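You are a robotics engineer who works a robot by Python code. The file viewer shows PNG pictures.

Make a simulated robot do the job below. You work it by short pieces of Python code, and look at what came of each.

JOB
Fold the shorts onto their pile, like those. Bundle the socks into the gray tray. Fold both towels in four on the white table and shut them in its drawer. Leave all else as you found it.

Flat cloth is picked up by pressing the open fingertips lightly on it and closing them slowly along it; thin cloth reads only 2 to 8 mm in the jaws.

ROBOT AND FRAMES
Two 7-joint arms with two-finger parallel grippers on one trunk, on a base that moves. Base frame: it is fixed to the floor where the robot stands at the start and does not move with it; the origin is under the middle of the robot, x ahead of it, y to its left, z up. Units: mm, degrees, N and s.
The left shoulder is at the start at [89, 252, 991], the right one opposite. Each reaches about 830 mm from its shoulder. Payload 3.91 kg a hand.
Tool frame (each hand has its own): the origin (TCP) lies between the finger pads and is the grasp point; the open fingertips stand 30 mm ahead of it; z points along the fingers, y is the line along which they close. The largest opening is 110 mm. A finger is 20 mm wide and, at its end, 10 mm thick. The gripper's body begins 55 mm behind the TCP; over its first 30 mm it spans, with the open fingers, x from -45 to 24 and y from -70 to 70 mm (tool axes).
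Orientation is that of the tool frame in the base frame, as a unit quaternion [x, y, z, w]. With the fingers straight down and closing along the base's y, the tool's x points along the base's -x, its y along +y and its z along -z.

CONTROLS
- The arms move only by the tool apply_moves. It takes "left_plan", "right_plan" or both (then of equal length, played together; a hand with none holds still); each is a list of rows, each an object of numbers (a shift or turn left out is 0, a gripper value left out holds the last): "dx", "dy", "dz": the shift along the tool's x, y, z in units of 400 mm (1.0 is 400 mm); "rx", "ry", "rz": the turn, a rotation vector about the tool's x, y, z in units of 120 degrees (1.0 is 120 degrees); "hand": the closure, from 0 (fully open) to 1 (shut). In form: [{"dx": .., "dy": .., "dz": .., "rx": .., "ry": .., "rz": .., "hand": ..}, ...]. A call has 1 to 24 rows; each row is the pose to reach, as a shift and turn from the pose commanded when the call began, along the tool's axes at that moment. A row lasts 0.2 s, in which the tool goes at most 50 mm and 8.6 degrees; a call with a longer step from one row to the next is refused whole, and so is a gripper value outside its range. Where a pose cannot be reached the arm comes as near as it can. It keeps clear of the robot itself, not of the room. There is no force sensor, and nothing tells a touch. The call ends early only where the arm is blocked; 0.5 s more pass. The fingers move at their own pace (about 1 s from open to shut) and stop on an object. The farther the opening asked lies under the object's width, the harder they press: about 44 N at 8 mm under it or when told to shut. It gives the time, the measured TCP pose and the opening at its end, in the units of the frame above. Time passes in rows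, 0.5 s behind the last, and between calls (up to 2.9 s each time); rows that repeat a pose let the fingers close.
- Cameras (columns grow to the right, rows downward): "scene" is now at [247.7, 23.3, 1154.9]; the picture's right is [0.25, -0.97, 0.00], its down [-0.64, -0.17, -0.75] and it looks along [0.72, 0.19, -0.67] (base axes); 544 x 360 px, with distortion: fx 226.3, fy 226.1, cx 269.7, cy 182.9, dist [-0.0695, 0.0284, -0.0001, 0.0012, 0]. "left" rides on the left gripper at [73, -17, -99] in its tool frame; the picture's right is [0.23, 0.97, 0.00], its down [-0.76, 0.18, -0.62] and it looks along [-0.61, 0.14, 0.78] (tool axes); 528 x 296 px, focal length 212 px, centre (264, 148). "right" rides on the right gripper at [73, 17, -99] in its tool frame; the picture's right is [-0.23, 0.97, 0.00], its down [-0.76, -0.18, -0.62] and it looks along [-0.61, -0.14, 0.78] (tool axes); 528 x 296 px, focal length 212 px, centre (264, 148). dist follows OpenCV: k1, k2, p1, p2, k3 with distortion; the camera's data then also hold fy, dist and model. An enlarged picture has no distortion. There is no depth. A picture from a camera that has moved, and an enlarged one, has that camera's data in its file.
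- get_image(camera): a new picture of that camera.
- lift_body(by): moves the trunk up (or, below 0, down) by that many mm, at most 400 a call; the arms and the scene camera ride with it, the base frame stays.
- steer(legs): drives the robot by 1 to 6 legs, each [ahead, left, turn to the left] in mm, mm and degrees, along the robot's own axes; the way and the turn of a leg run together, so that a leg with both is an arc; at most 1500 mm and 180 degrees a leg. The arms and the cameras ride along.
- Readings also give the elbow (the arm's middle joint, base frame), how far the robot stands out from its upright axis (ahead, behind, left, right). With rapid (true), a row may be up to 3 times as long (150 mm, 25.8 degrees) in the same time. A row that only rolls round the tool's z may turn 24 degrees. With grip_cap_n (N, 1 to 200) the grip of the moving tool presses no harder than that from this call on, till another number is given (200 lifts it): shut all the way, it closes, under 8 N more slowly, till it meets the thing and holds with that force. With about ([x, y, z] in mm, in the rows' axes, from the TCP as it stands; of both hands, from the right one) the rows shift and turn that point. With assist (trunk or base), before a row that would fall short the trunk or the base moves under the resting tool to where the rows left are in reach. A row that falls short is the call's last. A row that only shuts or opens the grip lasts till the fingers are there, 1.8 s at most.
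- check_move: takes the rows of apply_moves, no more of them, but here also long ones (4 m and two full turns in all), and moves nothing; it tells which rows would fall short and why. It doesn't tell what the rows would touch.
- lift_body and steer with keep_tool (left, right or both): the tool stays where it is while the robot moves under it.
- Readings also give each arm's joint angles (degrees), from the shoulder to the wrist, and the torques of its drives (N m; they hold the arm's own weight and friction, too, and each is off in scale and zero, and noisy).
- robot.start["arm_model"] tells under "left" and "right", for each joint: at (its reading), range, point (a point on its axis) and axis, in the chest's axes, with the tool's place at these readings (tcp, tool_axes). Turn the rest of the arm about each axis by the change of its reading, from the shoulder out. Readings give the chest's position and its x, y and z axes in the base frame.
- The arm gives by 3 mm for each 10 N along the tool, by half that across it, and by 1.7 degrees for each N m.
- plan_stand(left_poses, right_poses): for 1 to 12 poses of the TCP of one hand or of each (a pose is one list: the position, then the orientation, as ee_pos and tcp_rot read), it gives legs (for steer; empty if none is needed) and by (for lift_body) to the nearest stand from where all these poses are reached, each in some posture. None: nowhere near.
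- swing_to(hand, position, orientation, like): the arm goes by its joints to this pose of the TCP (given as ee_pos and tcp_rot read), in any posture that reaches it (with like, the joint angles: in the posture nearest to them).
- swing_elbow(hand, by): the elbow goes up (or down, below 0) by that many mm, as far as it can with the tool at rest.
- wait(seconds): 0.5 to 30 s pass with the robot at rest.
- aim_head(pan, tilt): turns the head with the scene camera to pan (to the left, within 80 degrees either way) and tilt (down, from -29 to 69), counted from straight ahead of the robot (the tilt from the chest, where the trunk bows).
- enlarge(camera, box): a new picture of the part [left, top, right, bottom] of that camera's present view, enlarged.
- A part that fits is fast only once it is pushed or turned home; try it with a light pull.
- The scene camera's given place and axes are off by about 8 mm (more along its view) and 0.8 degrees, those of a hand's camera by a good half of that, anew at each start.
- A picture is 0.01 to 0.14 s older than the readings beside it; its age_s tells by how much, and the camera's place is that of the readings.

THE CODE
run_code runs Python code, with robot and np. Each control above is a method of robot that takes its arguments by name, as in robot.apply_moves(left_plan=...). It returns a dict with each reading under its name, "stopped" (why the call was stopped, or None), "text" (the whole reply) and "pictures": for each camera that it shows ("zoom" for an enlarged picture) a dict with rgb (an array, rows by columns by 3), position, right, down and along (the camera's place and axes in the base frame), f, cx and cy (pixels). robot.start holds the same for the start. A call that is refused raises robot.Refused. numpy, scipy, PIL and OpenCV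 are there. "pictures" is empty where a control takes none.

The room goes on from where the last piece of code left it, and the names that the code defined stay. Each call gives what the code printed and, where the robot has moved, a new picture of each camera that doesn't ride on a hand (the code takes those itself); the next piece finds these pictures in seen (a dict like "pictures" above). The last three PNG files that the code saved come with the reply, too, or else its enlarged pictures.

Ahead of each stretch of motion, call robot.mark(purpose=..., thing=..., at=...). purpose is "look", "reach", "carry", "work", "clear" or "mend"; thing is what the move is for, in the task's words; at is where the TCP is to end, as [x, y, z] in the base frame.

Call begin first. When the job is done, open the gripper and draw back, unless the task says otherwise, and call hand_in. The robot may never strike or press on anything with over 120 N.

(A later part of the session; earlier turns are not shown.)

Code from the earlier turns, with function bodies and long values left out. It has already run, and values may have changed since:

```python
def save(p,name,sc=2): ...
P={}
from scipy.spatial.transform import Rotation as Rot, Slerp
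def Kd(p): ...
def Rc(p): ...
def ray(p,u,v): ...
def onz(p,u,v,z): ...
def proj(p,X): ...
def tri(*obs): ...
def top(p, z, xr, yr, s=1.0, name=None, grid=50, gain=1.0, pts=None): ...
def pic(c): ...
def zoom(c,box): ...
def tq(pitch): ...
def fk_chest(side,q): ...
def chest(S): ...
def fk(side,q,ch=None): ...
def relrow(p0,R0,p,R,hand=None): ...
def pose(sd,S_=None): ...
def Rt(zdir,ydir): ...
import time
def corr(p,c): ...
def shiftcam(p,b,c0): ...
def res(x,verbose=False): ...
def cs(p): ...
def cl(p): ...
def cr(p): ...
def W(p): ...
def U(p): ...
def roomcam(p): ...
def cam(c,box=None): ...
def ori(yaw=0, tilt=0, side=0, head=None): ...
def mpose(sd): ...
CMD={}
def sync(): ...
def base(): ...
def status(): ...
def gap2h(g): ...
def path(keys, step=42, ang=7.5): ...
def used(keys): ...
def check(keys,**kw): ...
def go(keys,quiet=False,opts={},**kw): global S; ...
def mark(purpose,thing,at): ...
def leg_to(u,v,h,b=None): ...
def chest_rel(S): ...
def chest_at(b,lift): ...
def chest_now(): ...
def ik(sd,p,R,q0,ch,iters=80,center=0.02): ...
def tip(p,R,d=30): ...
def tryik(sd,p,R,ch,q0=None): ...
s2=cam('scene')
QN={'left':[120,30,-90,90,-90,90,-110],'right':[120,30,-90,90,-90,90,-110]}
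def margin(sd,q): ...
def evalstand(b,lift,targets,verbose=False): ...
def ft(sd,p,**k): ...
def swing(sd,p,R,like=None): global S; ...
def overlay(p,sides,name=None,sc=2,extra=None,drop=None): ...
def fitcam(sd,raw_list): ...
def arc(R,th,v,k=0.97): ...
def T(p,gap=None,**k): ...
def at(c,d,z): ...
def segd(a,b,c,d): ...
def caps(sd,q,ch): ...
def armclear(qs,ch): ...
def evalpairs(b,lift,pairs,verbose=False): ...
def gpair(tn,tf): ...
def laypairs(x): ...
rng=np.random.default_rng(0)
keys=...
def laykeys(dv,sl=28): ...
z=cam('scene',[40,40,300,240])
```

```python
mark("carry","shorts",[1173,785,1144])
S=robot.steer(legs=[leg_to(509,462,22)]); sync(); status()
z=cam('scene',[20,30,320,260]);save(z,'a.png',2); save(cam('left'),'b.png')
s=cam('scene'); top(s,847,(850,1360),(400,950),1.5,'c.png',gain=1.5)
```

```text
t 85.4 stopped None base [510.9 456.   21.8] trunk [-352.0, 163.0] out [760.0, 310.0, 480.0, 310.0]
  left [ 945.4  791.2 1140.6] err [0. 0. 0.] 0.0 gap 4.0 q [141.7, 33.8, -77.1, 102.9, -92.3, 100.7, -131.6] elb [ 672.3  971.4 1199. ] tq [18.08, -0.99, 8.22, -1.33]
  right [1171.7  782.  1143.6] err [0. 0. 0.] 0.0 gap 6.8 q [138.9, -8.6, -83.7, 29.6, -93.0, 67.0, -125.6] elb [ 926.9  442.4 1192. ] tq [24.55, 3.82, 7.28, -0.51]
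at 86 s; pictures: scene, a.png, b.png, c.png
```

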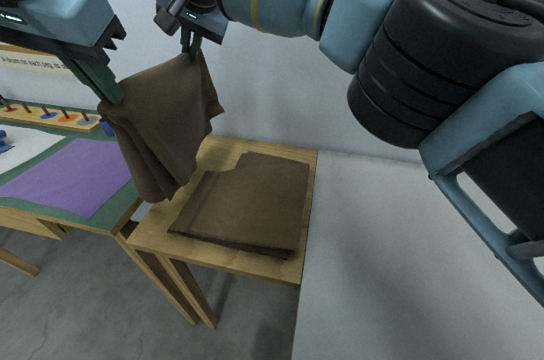

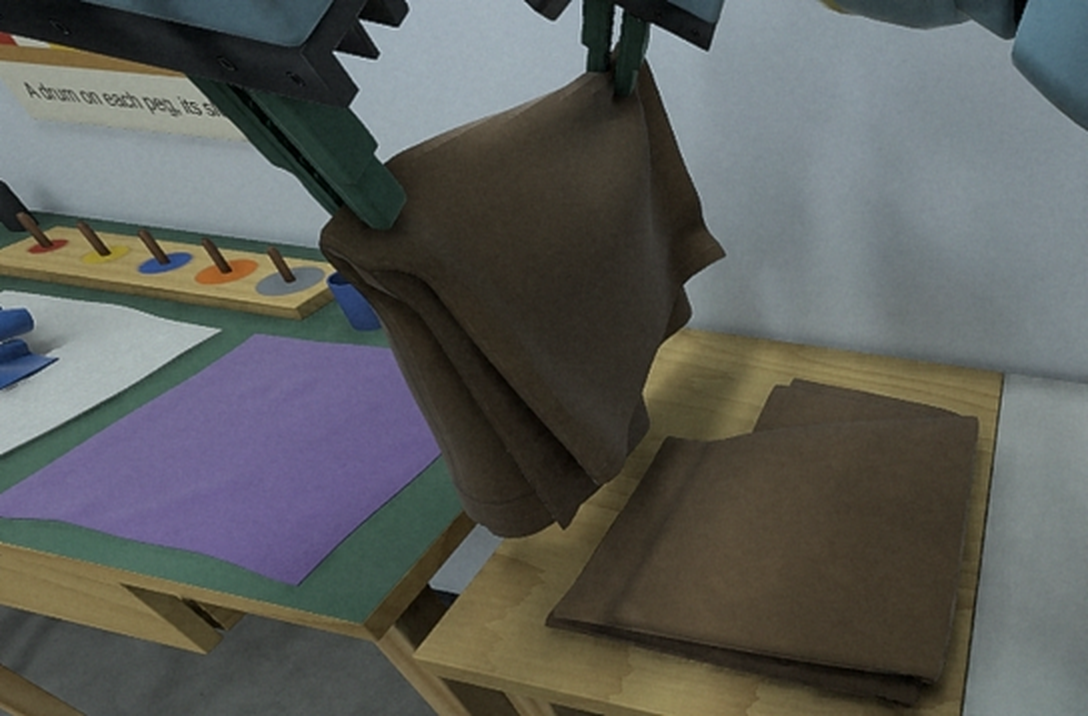

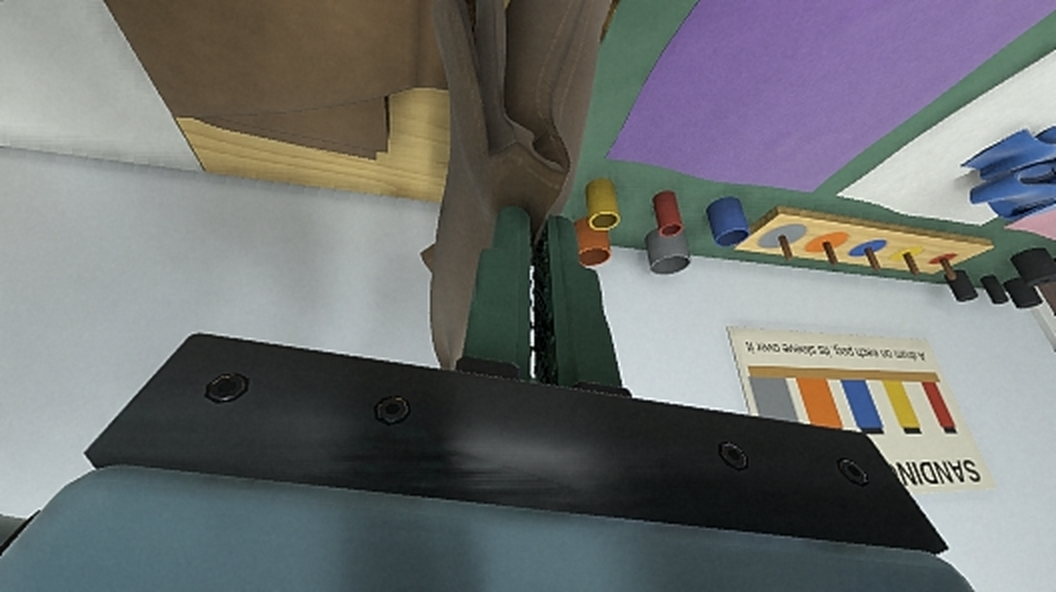

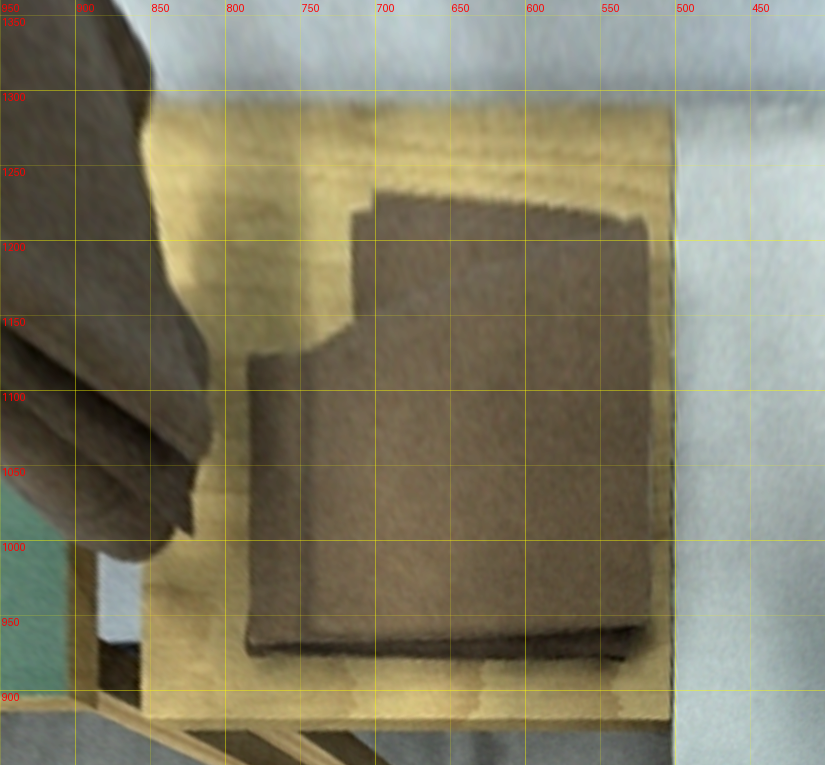

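```python
def tips(sd): p,R=CMD[sd]; return p+30*R[:,2]
print(tips('left'),tips('right'))
lk=[dict(left=T([958,786,1048],tilt=22,side=15),right=T([1186,786,1055],tilt=25,side=30),step=25),
    dict(left=T([958,695,1008],tilt=20,side=20),right=T([1186,695,1015],tilt=20,side=30),step=25),
    dict(left=T([958,610,945],tilt=18,side=25),right=T([1186,610,952],tilt=15,side=35),step=25),
    dict(left=T([958,537,872],tilt=15,side=28),right=T([1186,537,879],tilt=10,side=42),step=25)]
if check(lk):
    mark("carry","shorts",lk[-1]['right'][0]); go(lk[:3])
z=cam('scene',[120,90,380,270]);save(z,'a.png',2); save(cam('left'),'b.png'); save(cam('right'),'c.png')
```

```text
[ 957.8  796.3 1113.8] [1184.7  797.  1121. ]
18 rows: every row is in reach
t 90.6 stopped None base [510.8 456.2  21.8] trunk [-352.0, 163.0] out [690.0, 310.0, 310.0, 490.0]
  left [949.4 598.3 970.8] err [-0.2  0.9 -0.1] 0.1 gap 4.0 q [137.9, -1.5, -97.9, 98.8, -96.5, 100.1, -100.4] elb [ 791.9  804.6 1182.9] tq [17.05, 1.88, 8.34, -0.8]
  right [1179.   593.6  976.1] err [-0.6  0.8  0.4] 0.1 gap 6.5 q [120.6, 34.8, -83.2, 82.2, -90.7, 58.9, -115.3] elb [1002.8  209.5 1091.1] tq [23.8, 0.73, 13.06, 1.08]
at 91 s; pictures: scene, a.png, b.png, c.png
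```

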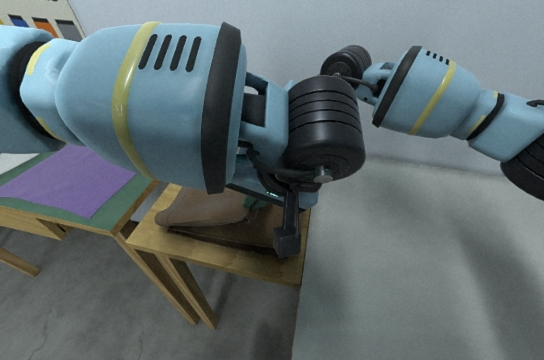

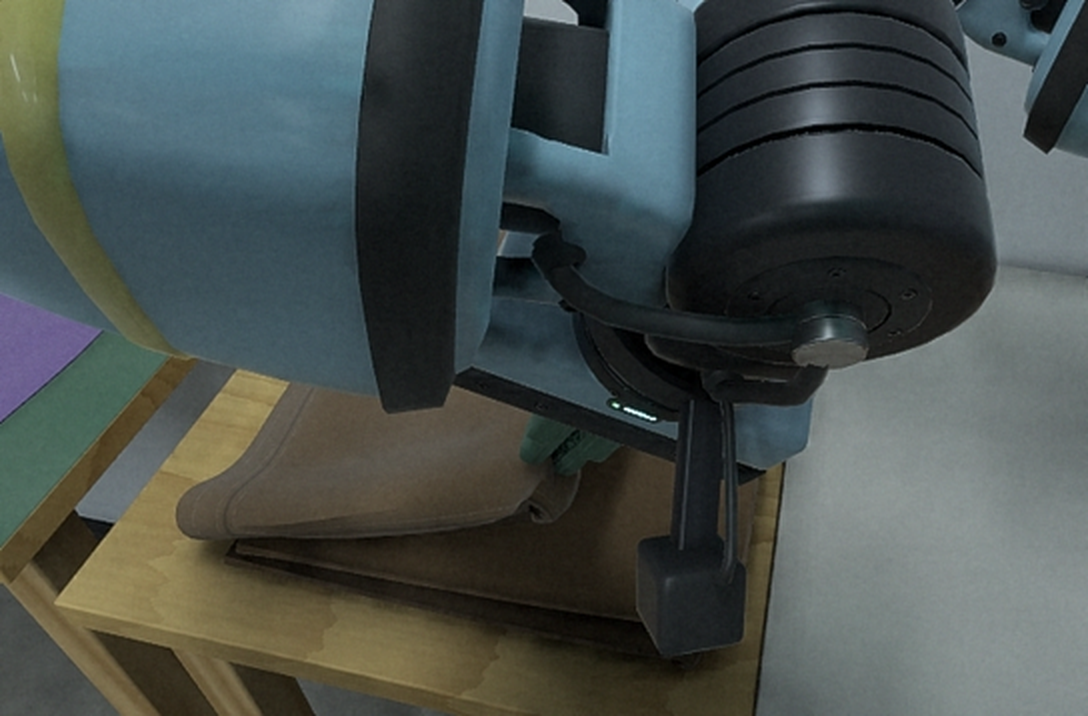

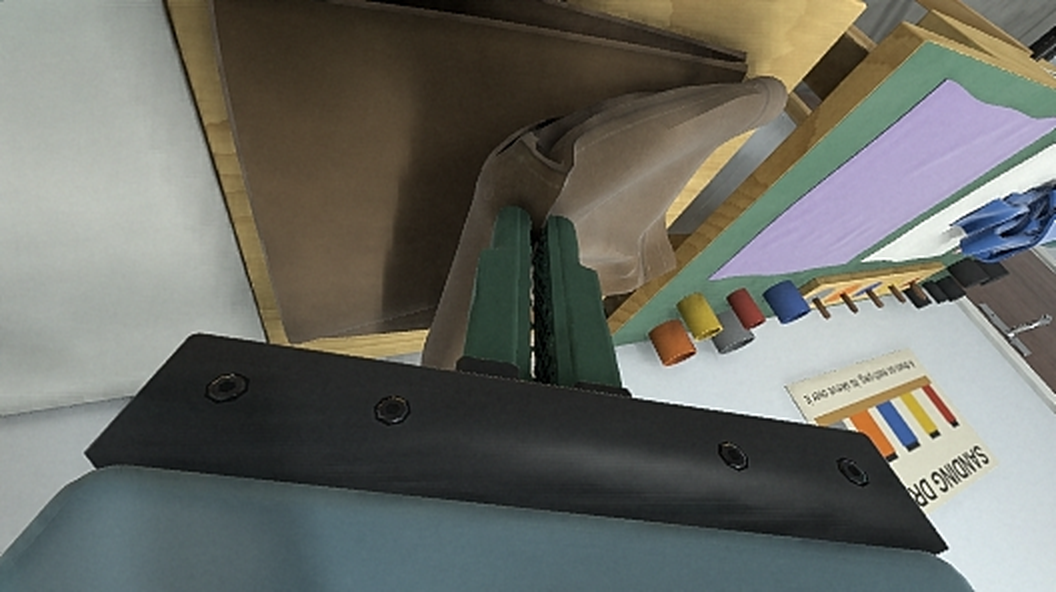

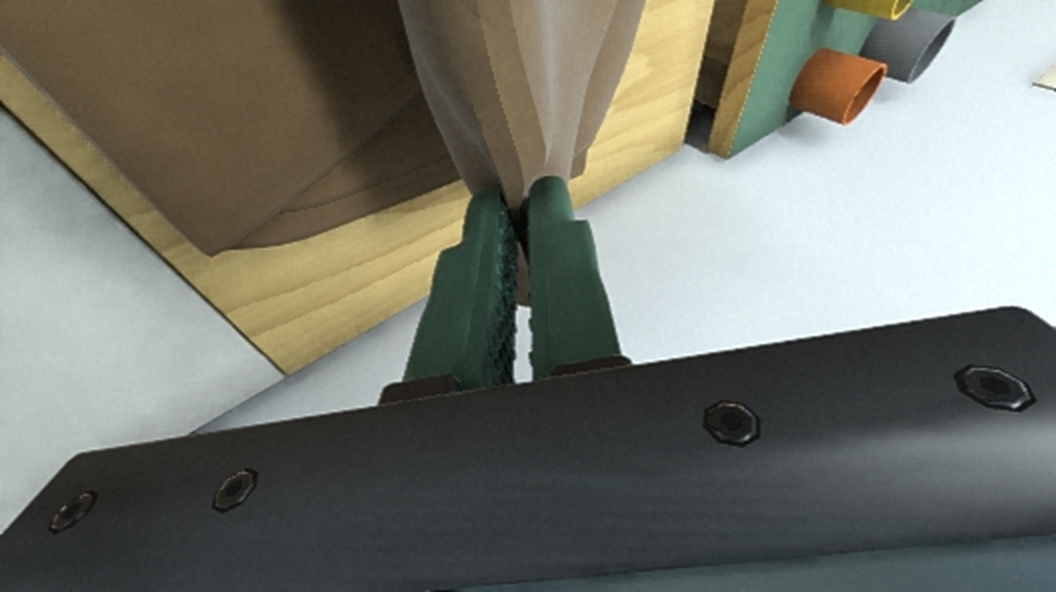

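```python
k=[dict(left=T([957,560,895],tilt=16,side=28),right=T([1185,560,902],tilt=12,side=42),step=25),
   dict(left=T([956,532,866],tilt=15,side=29),right=T([1184,532,873],tilt=10,side=45),step=20)]
if check(k):
    mark("carry","shorts",k[-1]['right'][0]); go(k)
z=cam('scene',[120,90,380,270]);save(z,'a.png',2); save(cam('left'),'b.png'); save(cam('right'),'c.png')
```

```text
6 rows: left hand would fall short: row 5, 6 (row 5: the arm would meet the robot's body; short by 5.0 mm and 0.0 degrees; the last pose is in reach with the trunk moved by 100.0 mm; with assist the robot looks for a place from which the rows are in reach)
at 91 s; pictures: scene, a.png, b.png, c.png
```

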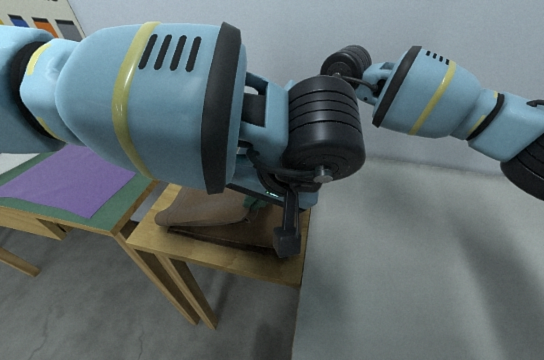

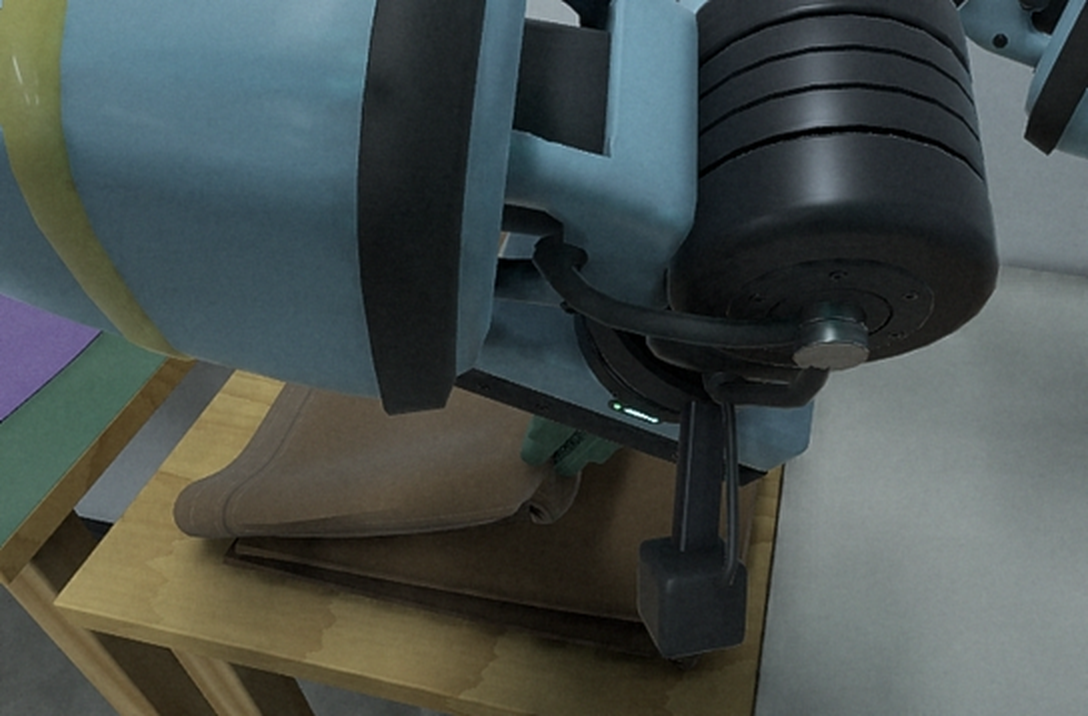

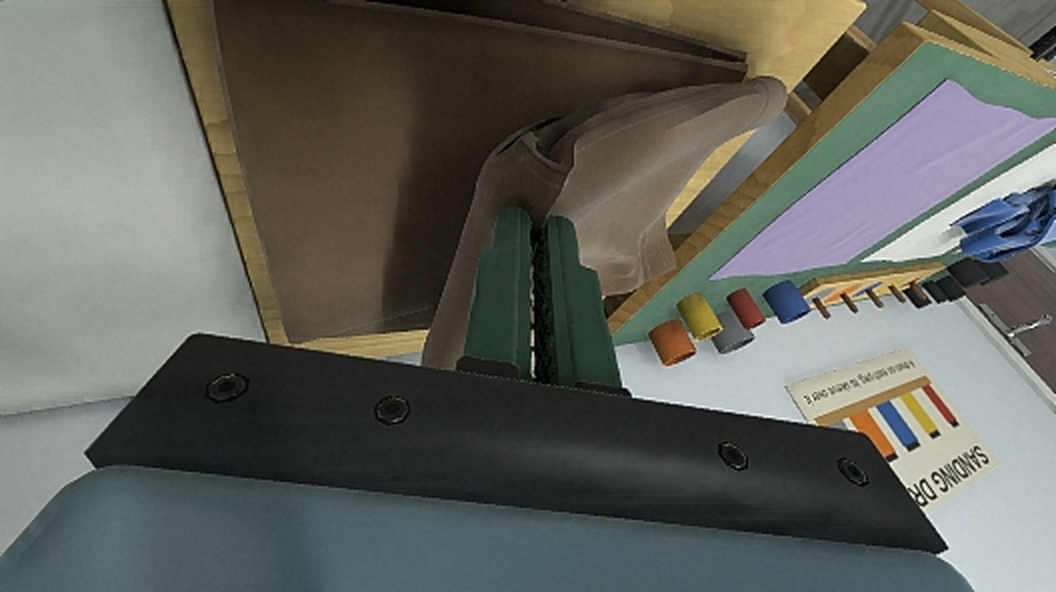

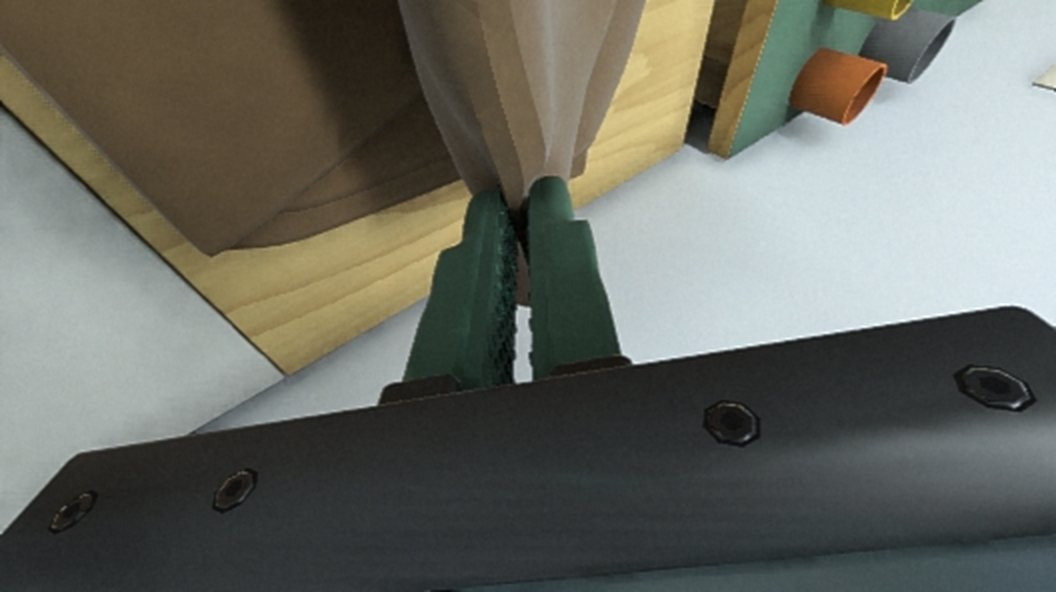

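```python
k=[dict(left=T([957,560,895],tilt=14,side=24),right=T([1185,560,902],tilt=12,side=42),step=25),
   dict(left=T([956,532,866],tilt=12,side=22),right=T([1184,532,873],tilt=10,side=45),step=20)]
if check(k):
    mark("carry","shorts",k[-1]['right'][0]); go(k)
    save(cam('left'),'b.png'); save(cam('right'),'c.png')
```

```text
6 rows: every row is in reach
t 92.7 stopped None base [510.8 456.2  21.8] trunk [-352.0, 163.0] out [660.0, 310.0, 320.0, 560.0]
  left [949.6 521.  894.8] err [-0.6  0.2  1.6] 0.5 gap 4.2 q [125.6, -13.8, -97.8, 86.1, -100.9, 100.7, -101.3] elb [ 814.9  738.3 1110. ] tq [14.66, -0.14, 7.26, 0.39]
  right [1179.6  511.6  895. ] err [-0.7  0.8  1.1] 0.2 gap 6.5 q [106.6, 49.1, -79.2, 87.7, -79.4, 47.5, -132.3] elb [ 976.7  125.9 1034.1] tq [20.3, 3.27, 13.12, 2.03]
at 93 s; pictures: scene, b.png, c.png
```

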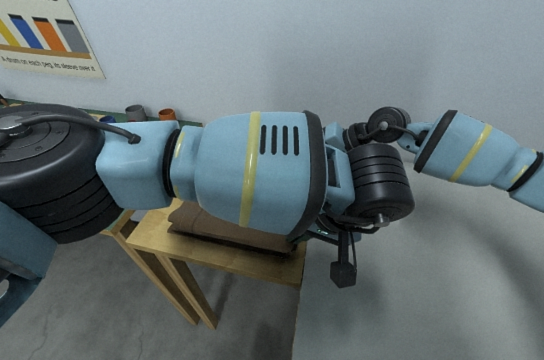

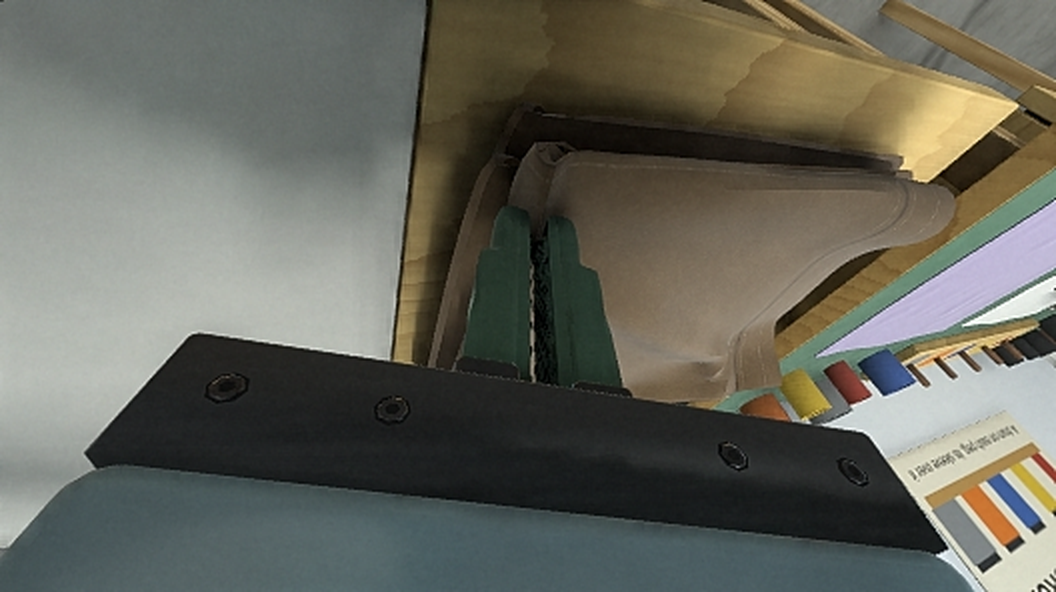

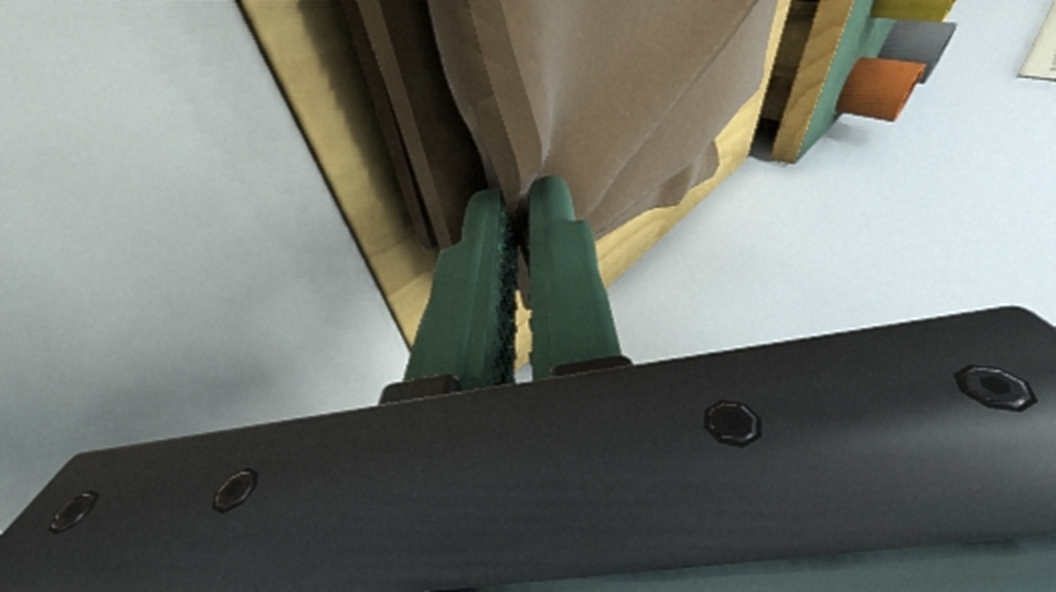

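```python
k=[dict(left=T([956,532,873],tilt=12,side=20,gap=24),right=T([1184,530,882],tilt=10,side=45,gap=24),n=3),
   dict(left=T([950,525,915],tilt=10,side=12),right=T([1178,495,920],tilt=10,side=40),n=2),
   dict(left=T([850,720,1030],yaw=22,tilt=15,gap=44),right=T([1010,340,1030],yaw=22,tilt=15,gap=44))]
if check(k):
    mark("clear","shorts",k[-1]['right'][0]); go(k)
    z=cam('scene',[140,125,340,275]);save(z,'a.png',2); top(z,858,(850,1360),(400,950),1.5,'b.png',gain=1.6)
```

```text
11 rows: every row is in reach
t 95.7 stopped None base [510.9 456.2  21.8] trunk [-352.0, 163.0] out [440.0, 310.0, 480.0, 620.0]
  left [ 841.8  717.1 1059.7] err [-1.  -0.   0.7] 0.1 gap 44.5 q [136.9, 34.3, -76.7, 124.7, -81.0, 100.8, -88.5] elb [ 678.   975.7 1177.1] tq [14.57, -1.3, 6.61, -2.56]
  right [1002.6  336.3 1058.7] err [-0.2 -0.8 -0.3] 0.3 gap 43.5 q [137.1, 68.4, -76.9, 129.1, -80.3, 100.7, -118.2] elb [ 915.5   29.5 1138.1] tq [13.04, -2.69, 11.13, -0.93]
at 96 s; pictures: scene, a.png, b.png
```

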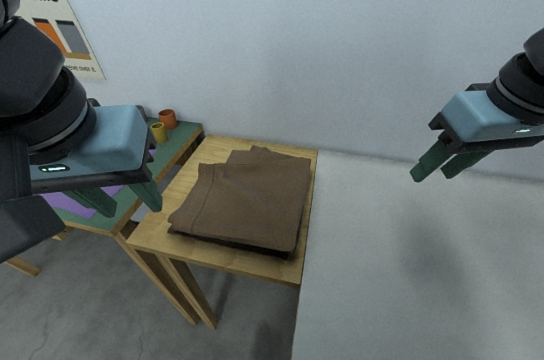

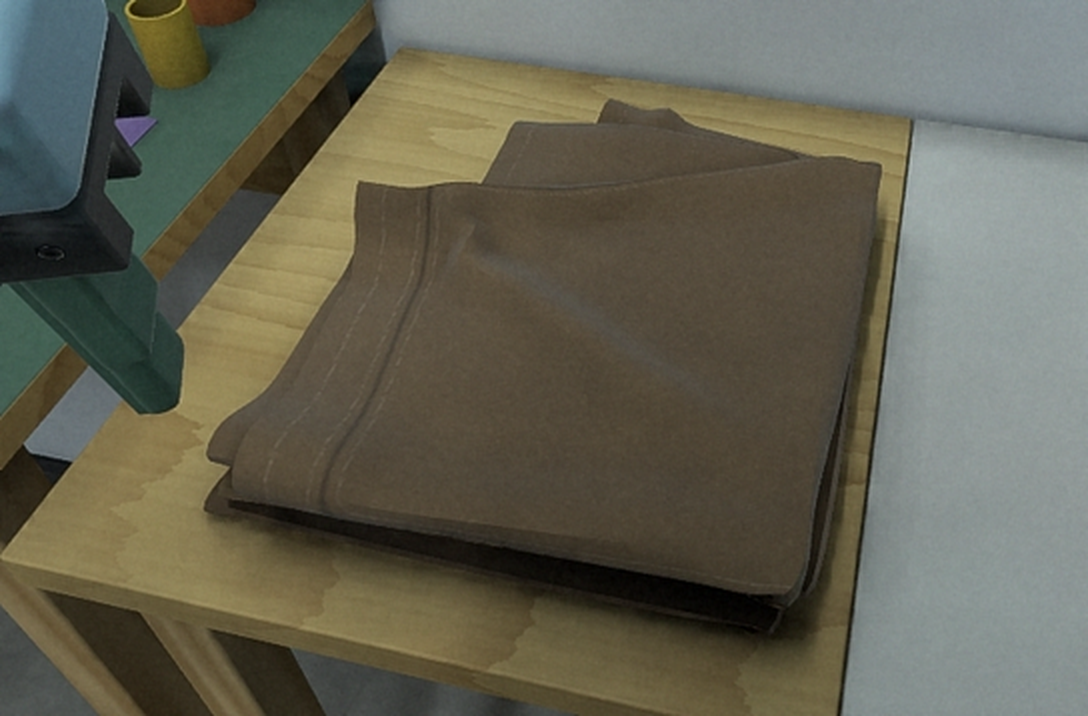

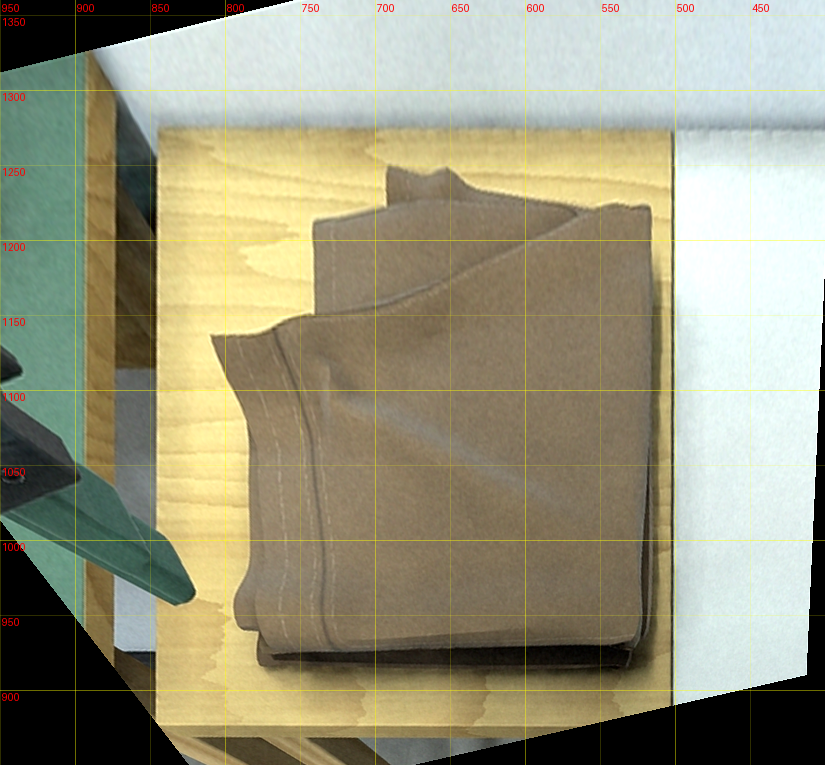

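```python
print('corner',onz(s2,468,89,818), onz(s2,543,157,818))
sR=roomcam(cs(P['sR'])); sD=roomcam(cs(P['sD'])); r0=roomcam(cr(P['r0']))
print('tray table',onz(sR,501/2,522/2,815),onz(sR,650/2,362/2,815),onz(sD,810/2,325/2,815))
VW=-492
def wallclear(qs,ch):
    m=1e9
    for sd in qs:
        p,R,pts,_=fk(sd,qs[sd],ch)
        m=min(m,pts[3][1]-85-VW,pts[5][1]-62-VW,pts[1][1]-85-VW)
        for a,b_,r1 in caps(sd,qs[sd],ch): m=min(m,a[1]-r1-VW,b_[1]-r1-VW)
    return m
def trunkclear(b,lift=100):
    Rb=Rot.from_euler('z',b[2],degrees=True).as_matrix()[:2,:2]
    c=np.array([Rb@np.array(x)+b[:2] for x in [(45,185),(45,-185),(45,0),(-310,185),(-310,-185)]])
    m=np.min(np.where((c[:,1]>-70)&(c[:,1]<90),615,639)-c[:,0])
    m=min(m,np.min(np.maximum(359-c[:,0],c[:,1]+234)))
    bb=np.array([Rb@np.array(x)+b[:2] for x in [(320,300),(320,-300),(-320,300),(-320,-300)]])
    return min(m,np.min(bb[:,1]-VW-10),np.min(np.linalg.norm(bb-np.array([408,-429]),axis=1))-30)
def evalw(b,lift,pairs,verbose=False):
    ch=chest_at(b,lift); worst=trunkclear(np.array(b,float))/2; qs={k:np.array(v,float) for k,v in QN.items()}
    if verbose: print('trunk',worst*2)
    for pr in pairs:
        for sd,p,R in pr:
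            q,e,a,pts=ik(sd,p,R,qs[sd],ch,iters=32); qs[sd]=q
            m=min(margin(sd,q)-e-3*a,(640-np.linalg.norm(pts[5]-pts[1]))/1.5); worst=min(worst,m)
            if verbose: print('  ',sd,np.array(p),'err %.1f %.1f'%(e,a),'q',q.round(0),'elb',pts[3].round(0),'m %.0f'%m)
        qq={sd:qs[sd] for sd,_,_ in pr}
        c=armclear(qs,ch) if len(pr)==2 else 999; w=wallclear(qq,ch); worst=min(worst,c/2,w/2)
        if verbose: print('   clear %.0f wall %.0f'%(c,w))
    return worst
def optim(fn,x0,lo,hi,secs=15):
    x0=np.array(x0,float);lo=np.array(lo,float);hi=np.array(hi,float);b0=evalw(*fn(x0));t0=time.time();n=len(x0)
    while time.time()-t0<secs:
        x=np.clip(x0+(hi-lo)*rng.normal(size=n)*rng.choice([0.03,0.1,0.25])*(rng.random(n)<0.5),lo,hi); v=evalw(*fn(x))
        if v>b0: x0,b0=x,v
    print(x0,b0); evalw(*fn(x0),True); return x0
def sockp(x):
    u,v,h,yl,tl,yr,tr=x
    return (u,v,h),100,[[ft('left',[975,-415+d,z],yaw=yl,tilt=tl),ft('right',[695,-268+d,z],yaw=yr,tilt=tr)] for d,z in [(0,820),(180,830)]]
xs=optim(sockp,[400,60,-50,-60,20,-45,10],[200,-50,-90,-100,0,-90,0],[540,300,0,0,25,10,15],20)
```

```text
corner [1329.1 -518.9  818. ] [ 963.  -515.4  818. ]
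tray table [ 360.  -235.2  815. ] [ 364.4 -501.8  815. ] [ 359.1 -232.3  815. ]
[424.  134.6 -57.1 -51.8  22.7 -37.3   6.3] 17.603998352342614
trunk 35.20799670468523
   left [ 967.8 -405.9  847.7] err 0.0 0.0 q [ 117.   13.  -95.   46. -104.   66. -137.] elb [ 894.  -43. 1059.] m 18
   right [ 692.4 -266.   849.8] err 0.0 0.0 q [ 120.   13.  -97.   98.  -97.   80. -114.] elb [ 392. -368. 1079.] m 35
   clear 119 wall 36
   left [ 967.8 -225.9  857.7] err 0.0 0.0 q [ 118.   48.  -95.  101. -113.   72. -117.] elb [1000.  128. 1072.] m 43
   right [692.4 -86.  859.8] err 0.0 0.0 q [123.  -5. -98. 108. -96.  81. -86.] elb [ 481. -308. 1097.] m 18
   clear 133 wall 99
at 96 s; pictures: none, as the robot has not moved
```

```python
VW=-514
def drive(*stands,**kw):
    global S
    b=base();legs=[]
    for st in stands: legs.append(leg_to(*st,b=b)); b=np.array(st,float)
    S=robot.steer(legs=legs,**kw); sync(); status()
mark("reach","socks",[800,-300,1060])
drive((440,320,0),(415,125,-52))
S=robot.aim_head(pan=3,tilt=46)
s=cam('scene'); save(s,'a.png'); top(s,821,(300,1150),(-560,100),1.2,'b.png',gain=1.6)
save(cam('right'),'c.png')
```

```text
t 100.0 stopped None base [414.8 123.2 -51.3] trunk [-353.0, 162.0] out [440.0, 300.0, 480.0, 620.0]
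  left [ 759.3 -118.1 1059.2] err [0. 0. 0.] 0.0 gap 44.5 q [136.9, 34.2, -76.8, 124.6, -81.0, 100.9, -88.7] elb [ 960.   114.1 1176.9] tq [15.02, -0.35, 7.26, -2.15]
  right [ 440.5 -380.7 1058.6] err [0. 0. 0.] 0.0 gap 43.5 q [137.1, 68.4, -76.9, 129.0, -80.3, 100.7, -118.3] elb [ 122.1 -384.8 1138.1] tq [13.16, -2.79, 11.25, 0.02]
at 101 s; pictures: scene, a.png, b.png, c.png
```

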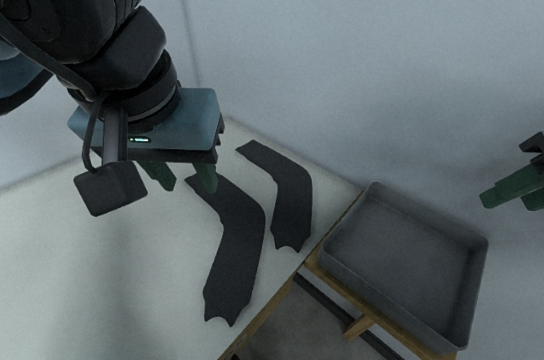

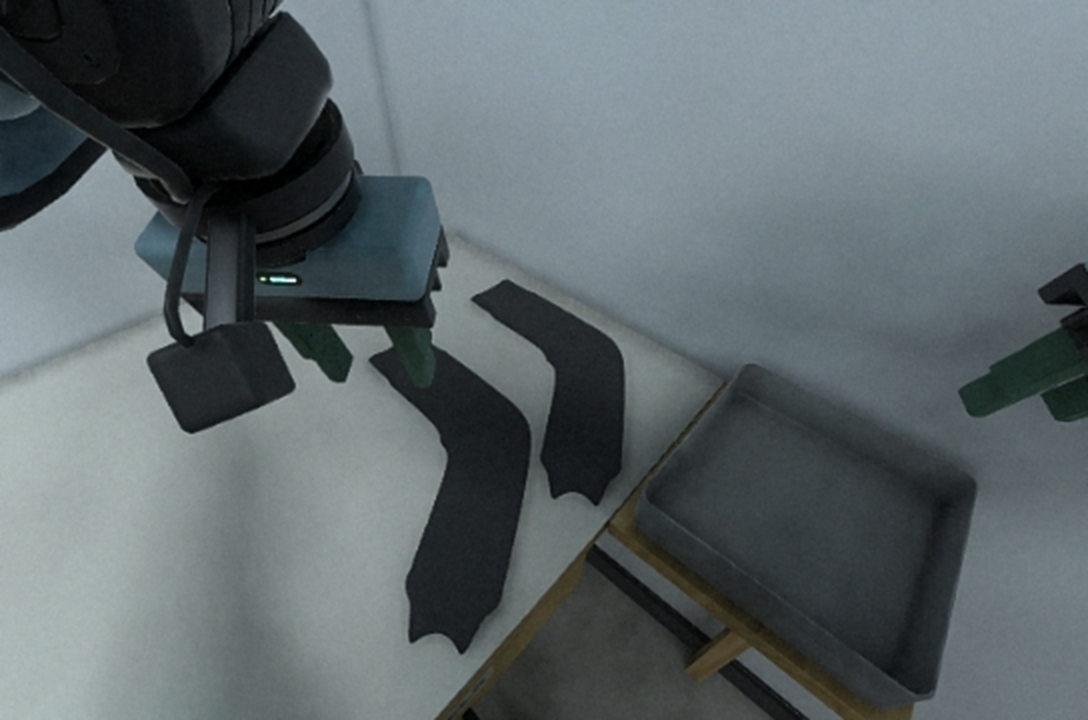

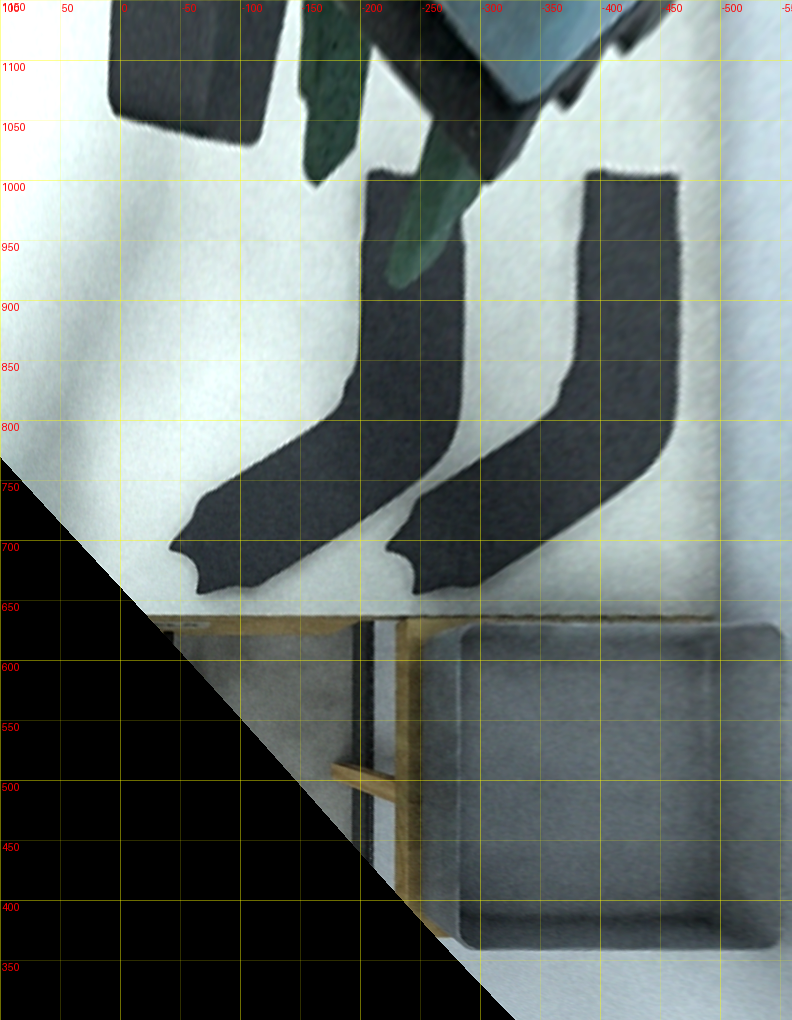

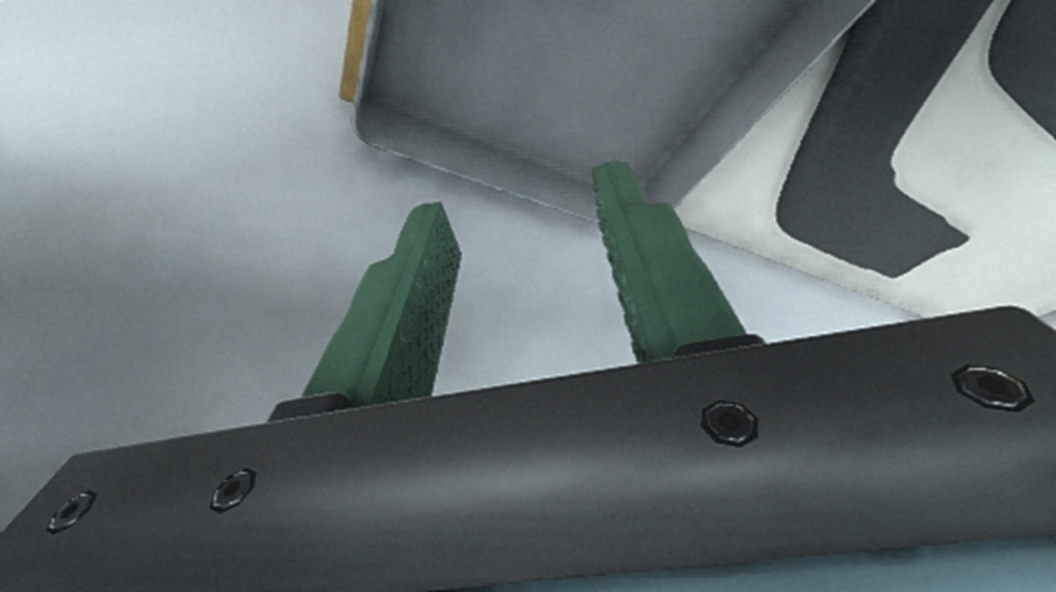

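```python
VW=-497
kl=dict(yaw=-62,tilt=20);kr=dict(yaw=-40,tilt=5)
keys=[dict(left=T([920,-340,930],gap=40,**kl),right=T([660,-285,950],gap=40,**kr)),
      dict(left=T([972,-421,850],**kl),right=T([703,-283,855],**kr)),
      dict(left=T([972,-421,819],**kl),right=T([703,-283,822],**kr),n=3)]
print(evalw(base(),100,[[('left',)+keys[-1]['left'][:2],('right',)+keys[-1]['right'][:2]]],True))
if check(keys+[dict(left=T([972,-241,830],**kl),right=T([703,-103,830],**kr))]):
    mark("reach","socks",keys[-1]['left'][0]); go(keys)
    save(cam('left'),'b.png'); save(cam('right'),'c.png')
```

```text
trunk 51.79381576028504
   left [ 967.2 -411.9  847.2] err 0.8 0.3 q [ 115.   -8.  -88.   11.  -96.   65. -171.] elb [ 803.  -77. 1055.] m -2
   right [ 701.  -281.3  851.9] err 0.0 0.0 q [ 120.   18.  -97.   99.  -96.   81. -110.] elb [ 408. -394. 1080.] m 34
   clear 77 wall 18
-1.9158757554721433
18 rows: left hand would fall short: row 10, 11, 12, 13 (row 10: joint 7 at its end (1 is at the shoulder); short by 4.0 mm and 0.0 degrees; another posture of the arm reaches the last pose; with assist the robot looks for a place from which the rows are in reach)
at 101 s; pictures: scene
```

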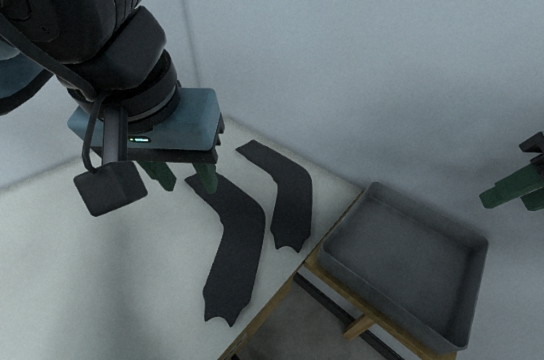

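```python
kl=dict(yaw=-50,tilt=27);kr=dict(yaw=-40,tilt=0)
keys=[dict(left=T([920,-340,930],gap=40,**kl),right=T([660,-275,950],gap=40,**kr)),
      dict(left=T([970,-420,850],**kl),right=T([700,-278,855],**kr)),
      dict(left=T([970,-420,821],**kl),right=T([700,-278,822],**kr),n=3)]
for k_ in keys: print(evalw(base(),100,[[('left',)+k_['left'][:2],('right',)+k_['right'][:2]]],True))
check(keys+[dict(left=T([970,-240,830],**kl),right=T([700,-98,830],**kr))])
```

```text
trunk 51.79381576028504
   left [ 911.2 -329.6  956.7] err 0.0 0.0 q [ 128.   22.  -94.   81. -107.   77. -117.] elb [ 932.   36. 1123.] m 38
   right [ 660. -275.  980.] err 0.0 0.0 q [ 133.   23.  -91.  104.  -78.   91. -111.] elb [ 378. -399. 1156.] m 24
   clear 71 wall 13
6.528964005762134
trunk 51.79381576028504
   left [ 961.2 -409.6  876.7] err 0.0 0.0 q [ 119.    5.  -95.   42. -106.   64. -137.] elb [ 866.  -38. 1071.] m 14
   right [ 700. -278.  885.] err 0.0 0.0 q [ 124.   17.  -95.   96.  -88.   85. -113.] elb [ 414. -391. 1099.] m 30
   clear 80 wall 21
10.498666604232312
trunk 51.79381576028504
   left [ 961.2 -409.6  847.7] err 0.0 0.0 q [ 116.    4.  -96.   40. -106.   62. -137.] elb [ 862.  -40. 1056.] m 12
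   right [ 700. -278.  852.] err 0.0 0.0 q [ 120.   17.  -97.   95.  -91.   83. -113.] elb [ 415. -391. 1079.] m 32
   clear 83 wall 21
10.691510481914122
18 rows: every row is in reach
at 101 s; pictures: scene
```

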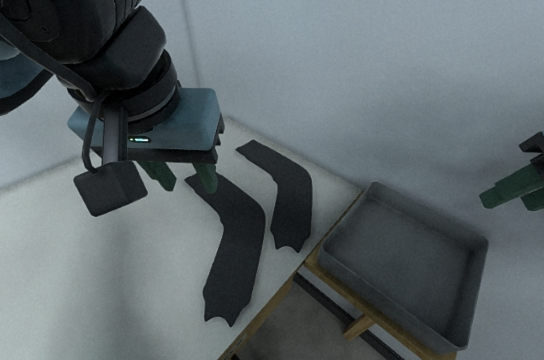

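```python
mark("reach","socks",keys[-1]['left'][0]); go(keys)
save(cam('left'),'b.png'); save(cam('right'),'c.png')
```

```text
t 104.3 stopped None base [414.7 123.1 -51.3] trunk [-353.0, 162.0] out [780.0, 310.0, 310.0, 380.0]
  left [ 960.9 -409.4  849.4] err [-0.4  0.2  1.7] 0.2 gap 39.8 q [113.9, 2.2, -90.2, 36.4, -110.8, 63.0, -139.6] elb [ 852.3  -41.3 1049.9] tq [23.42, -0.82, 4.63, 1.14]
  right [ 700.6 -278.5  856.2] err [ 0.6 -0.5  4.2] 0.5 gap 40.0 q [117.3, 17.7, -93.2, 95.1, -93.9, 86.2, -113.4] elb [ 413.1 -386.1 1069. ] tq [16.58, -0.7, 8.98, 1.55]
at 104 s; pictures: scene, b.png, c.png
```

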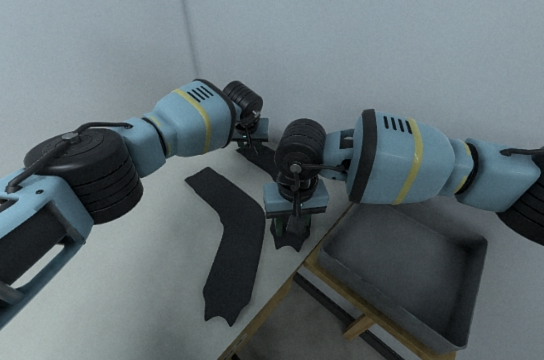

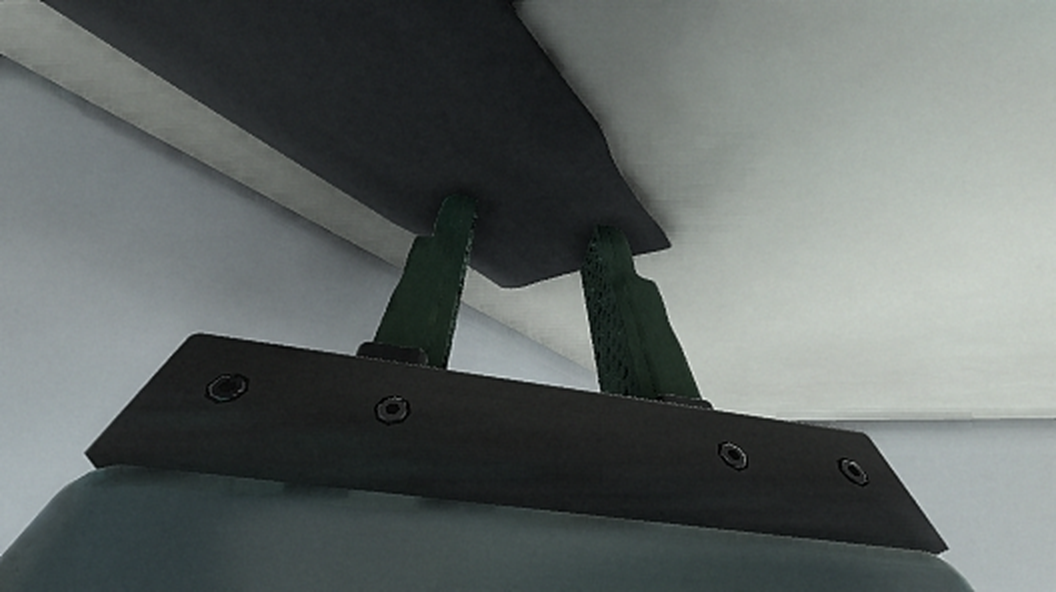

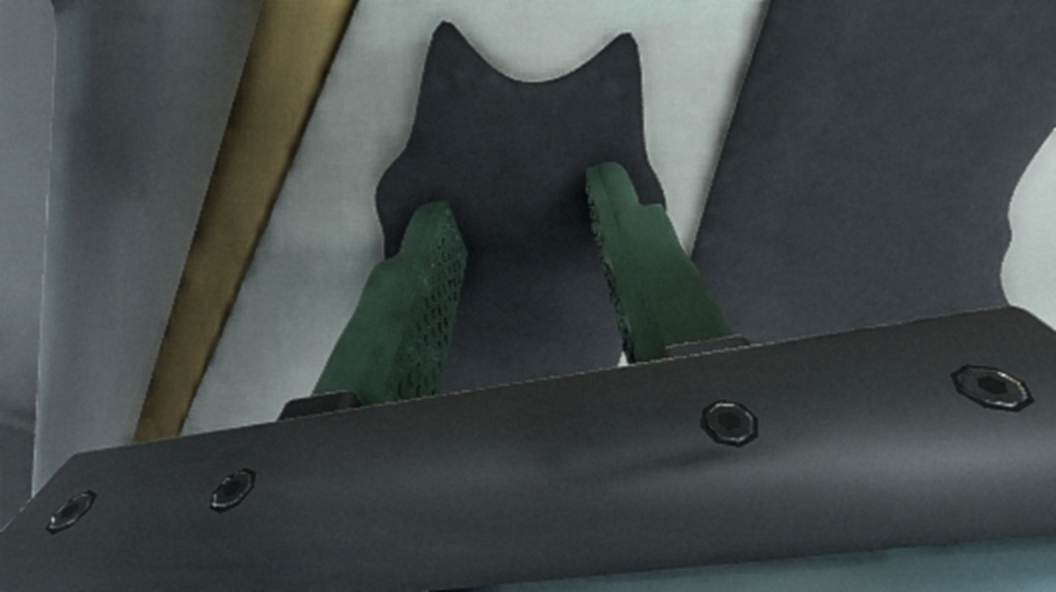

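```python
def pinchkeys(sides,n=7,dz=-1.5):
    return [dict(**{sd:(CMD[sd][0]+[0,0,dz],None,0) for sd in sides},n=n),dict(**{sd:(CMD[sd][0]+[0,0,dz+1.5],None,0) for sd in sides},n=2)]
mark("reach","socks",CMD['left'][0]); go(pinchkeys(['left','right']))
if min(S['left_finger_gap'],S['right_finger_gap'])>1:
    keys=[dict(left=T([970,-395,880],**kl),right=T([700,-253,884],**kr),step=25),
          dict(left=T([970,-300,895],**kl),right=T([700,-158,899],**kr),step=30),
          dict(left=T([970,-255,870],**kl),right=T([700,-113,874],**kr),step=25)]
    mark("carry","socks",[970,-240,855]); go(keys)
z=cam('scene',[130,130,370,340]);save(z,'a.png',2); save(cam('left'),'b.png'); save(cam('right'),'c.png')
```

```text
t 108.1 stopped None base [414.7 123.1 -51.3] trunk [-353.0, 162.0] out [780.0, 310.0, 310.0, 380.0]
  left [ 961.  -409.9  849.4] err [-0.2 -0.3  1.7] 0.2 gap 3.0 q [113.9, 2.0, -90.1, 36.0, -110.5, 63.0, -140.0] elb [ 852.4  -42.3 1050. ] tq [23.13, -1.14, 4.88, 0.18]
  right [ 700.7 -278.2  856.3] err [ 0.7 -0.2  4.3] 0.5 gap 2.5 q [117.2, 17.9, -93.0, 95.3, -93.8, 86.0, -113.9] elb [ 412.1 -387.2 1067.9] tq [16.33, 0.7, 9.64, 1.96]
t 110.5 stopped None base [414.7 123.1 -51.3] trunk [-353.0, 162.0] out [660.0, 310.0, 500.0, 310.0]
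  left [ 960.9 -244.   897.2] err [-0.3  0.5  0.5] 0.3 gap 3.0 q [118.8, 38.0, -91.3, 95.4, -115.3, 74.0, -117.5] elb [ 976.3  123.2 1079.2] tq [19.79, -0.76, 8.57, 0.15]
  right [ 700.5 -112.7  903.9] err [ 0.5  0.3 -0.1] 0.2 gap 2.5 q [122.0, 2.2, -90.4, 105.7, -88.8, 89.4, -87.9] elb [ 487.6 -336.9 1097. ] tq [17.56, 0.77, 13.36, 1.12]
at 111 s; pictures: scene, a.png, b.png, c.png
```

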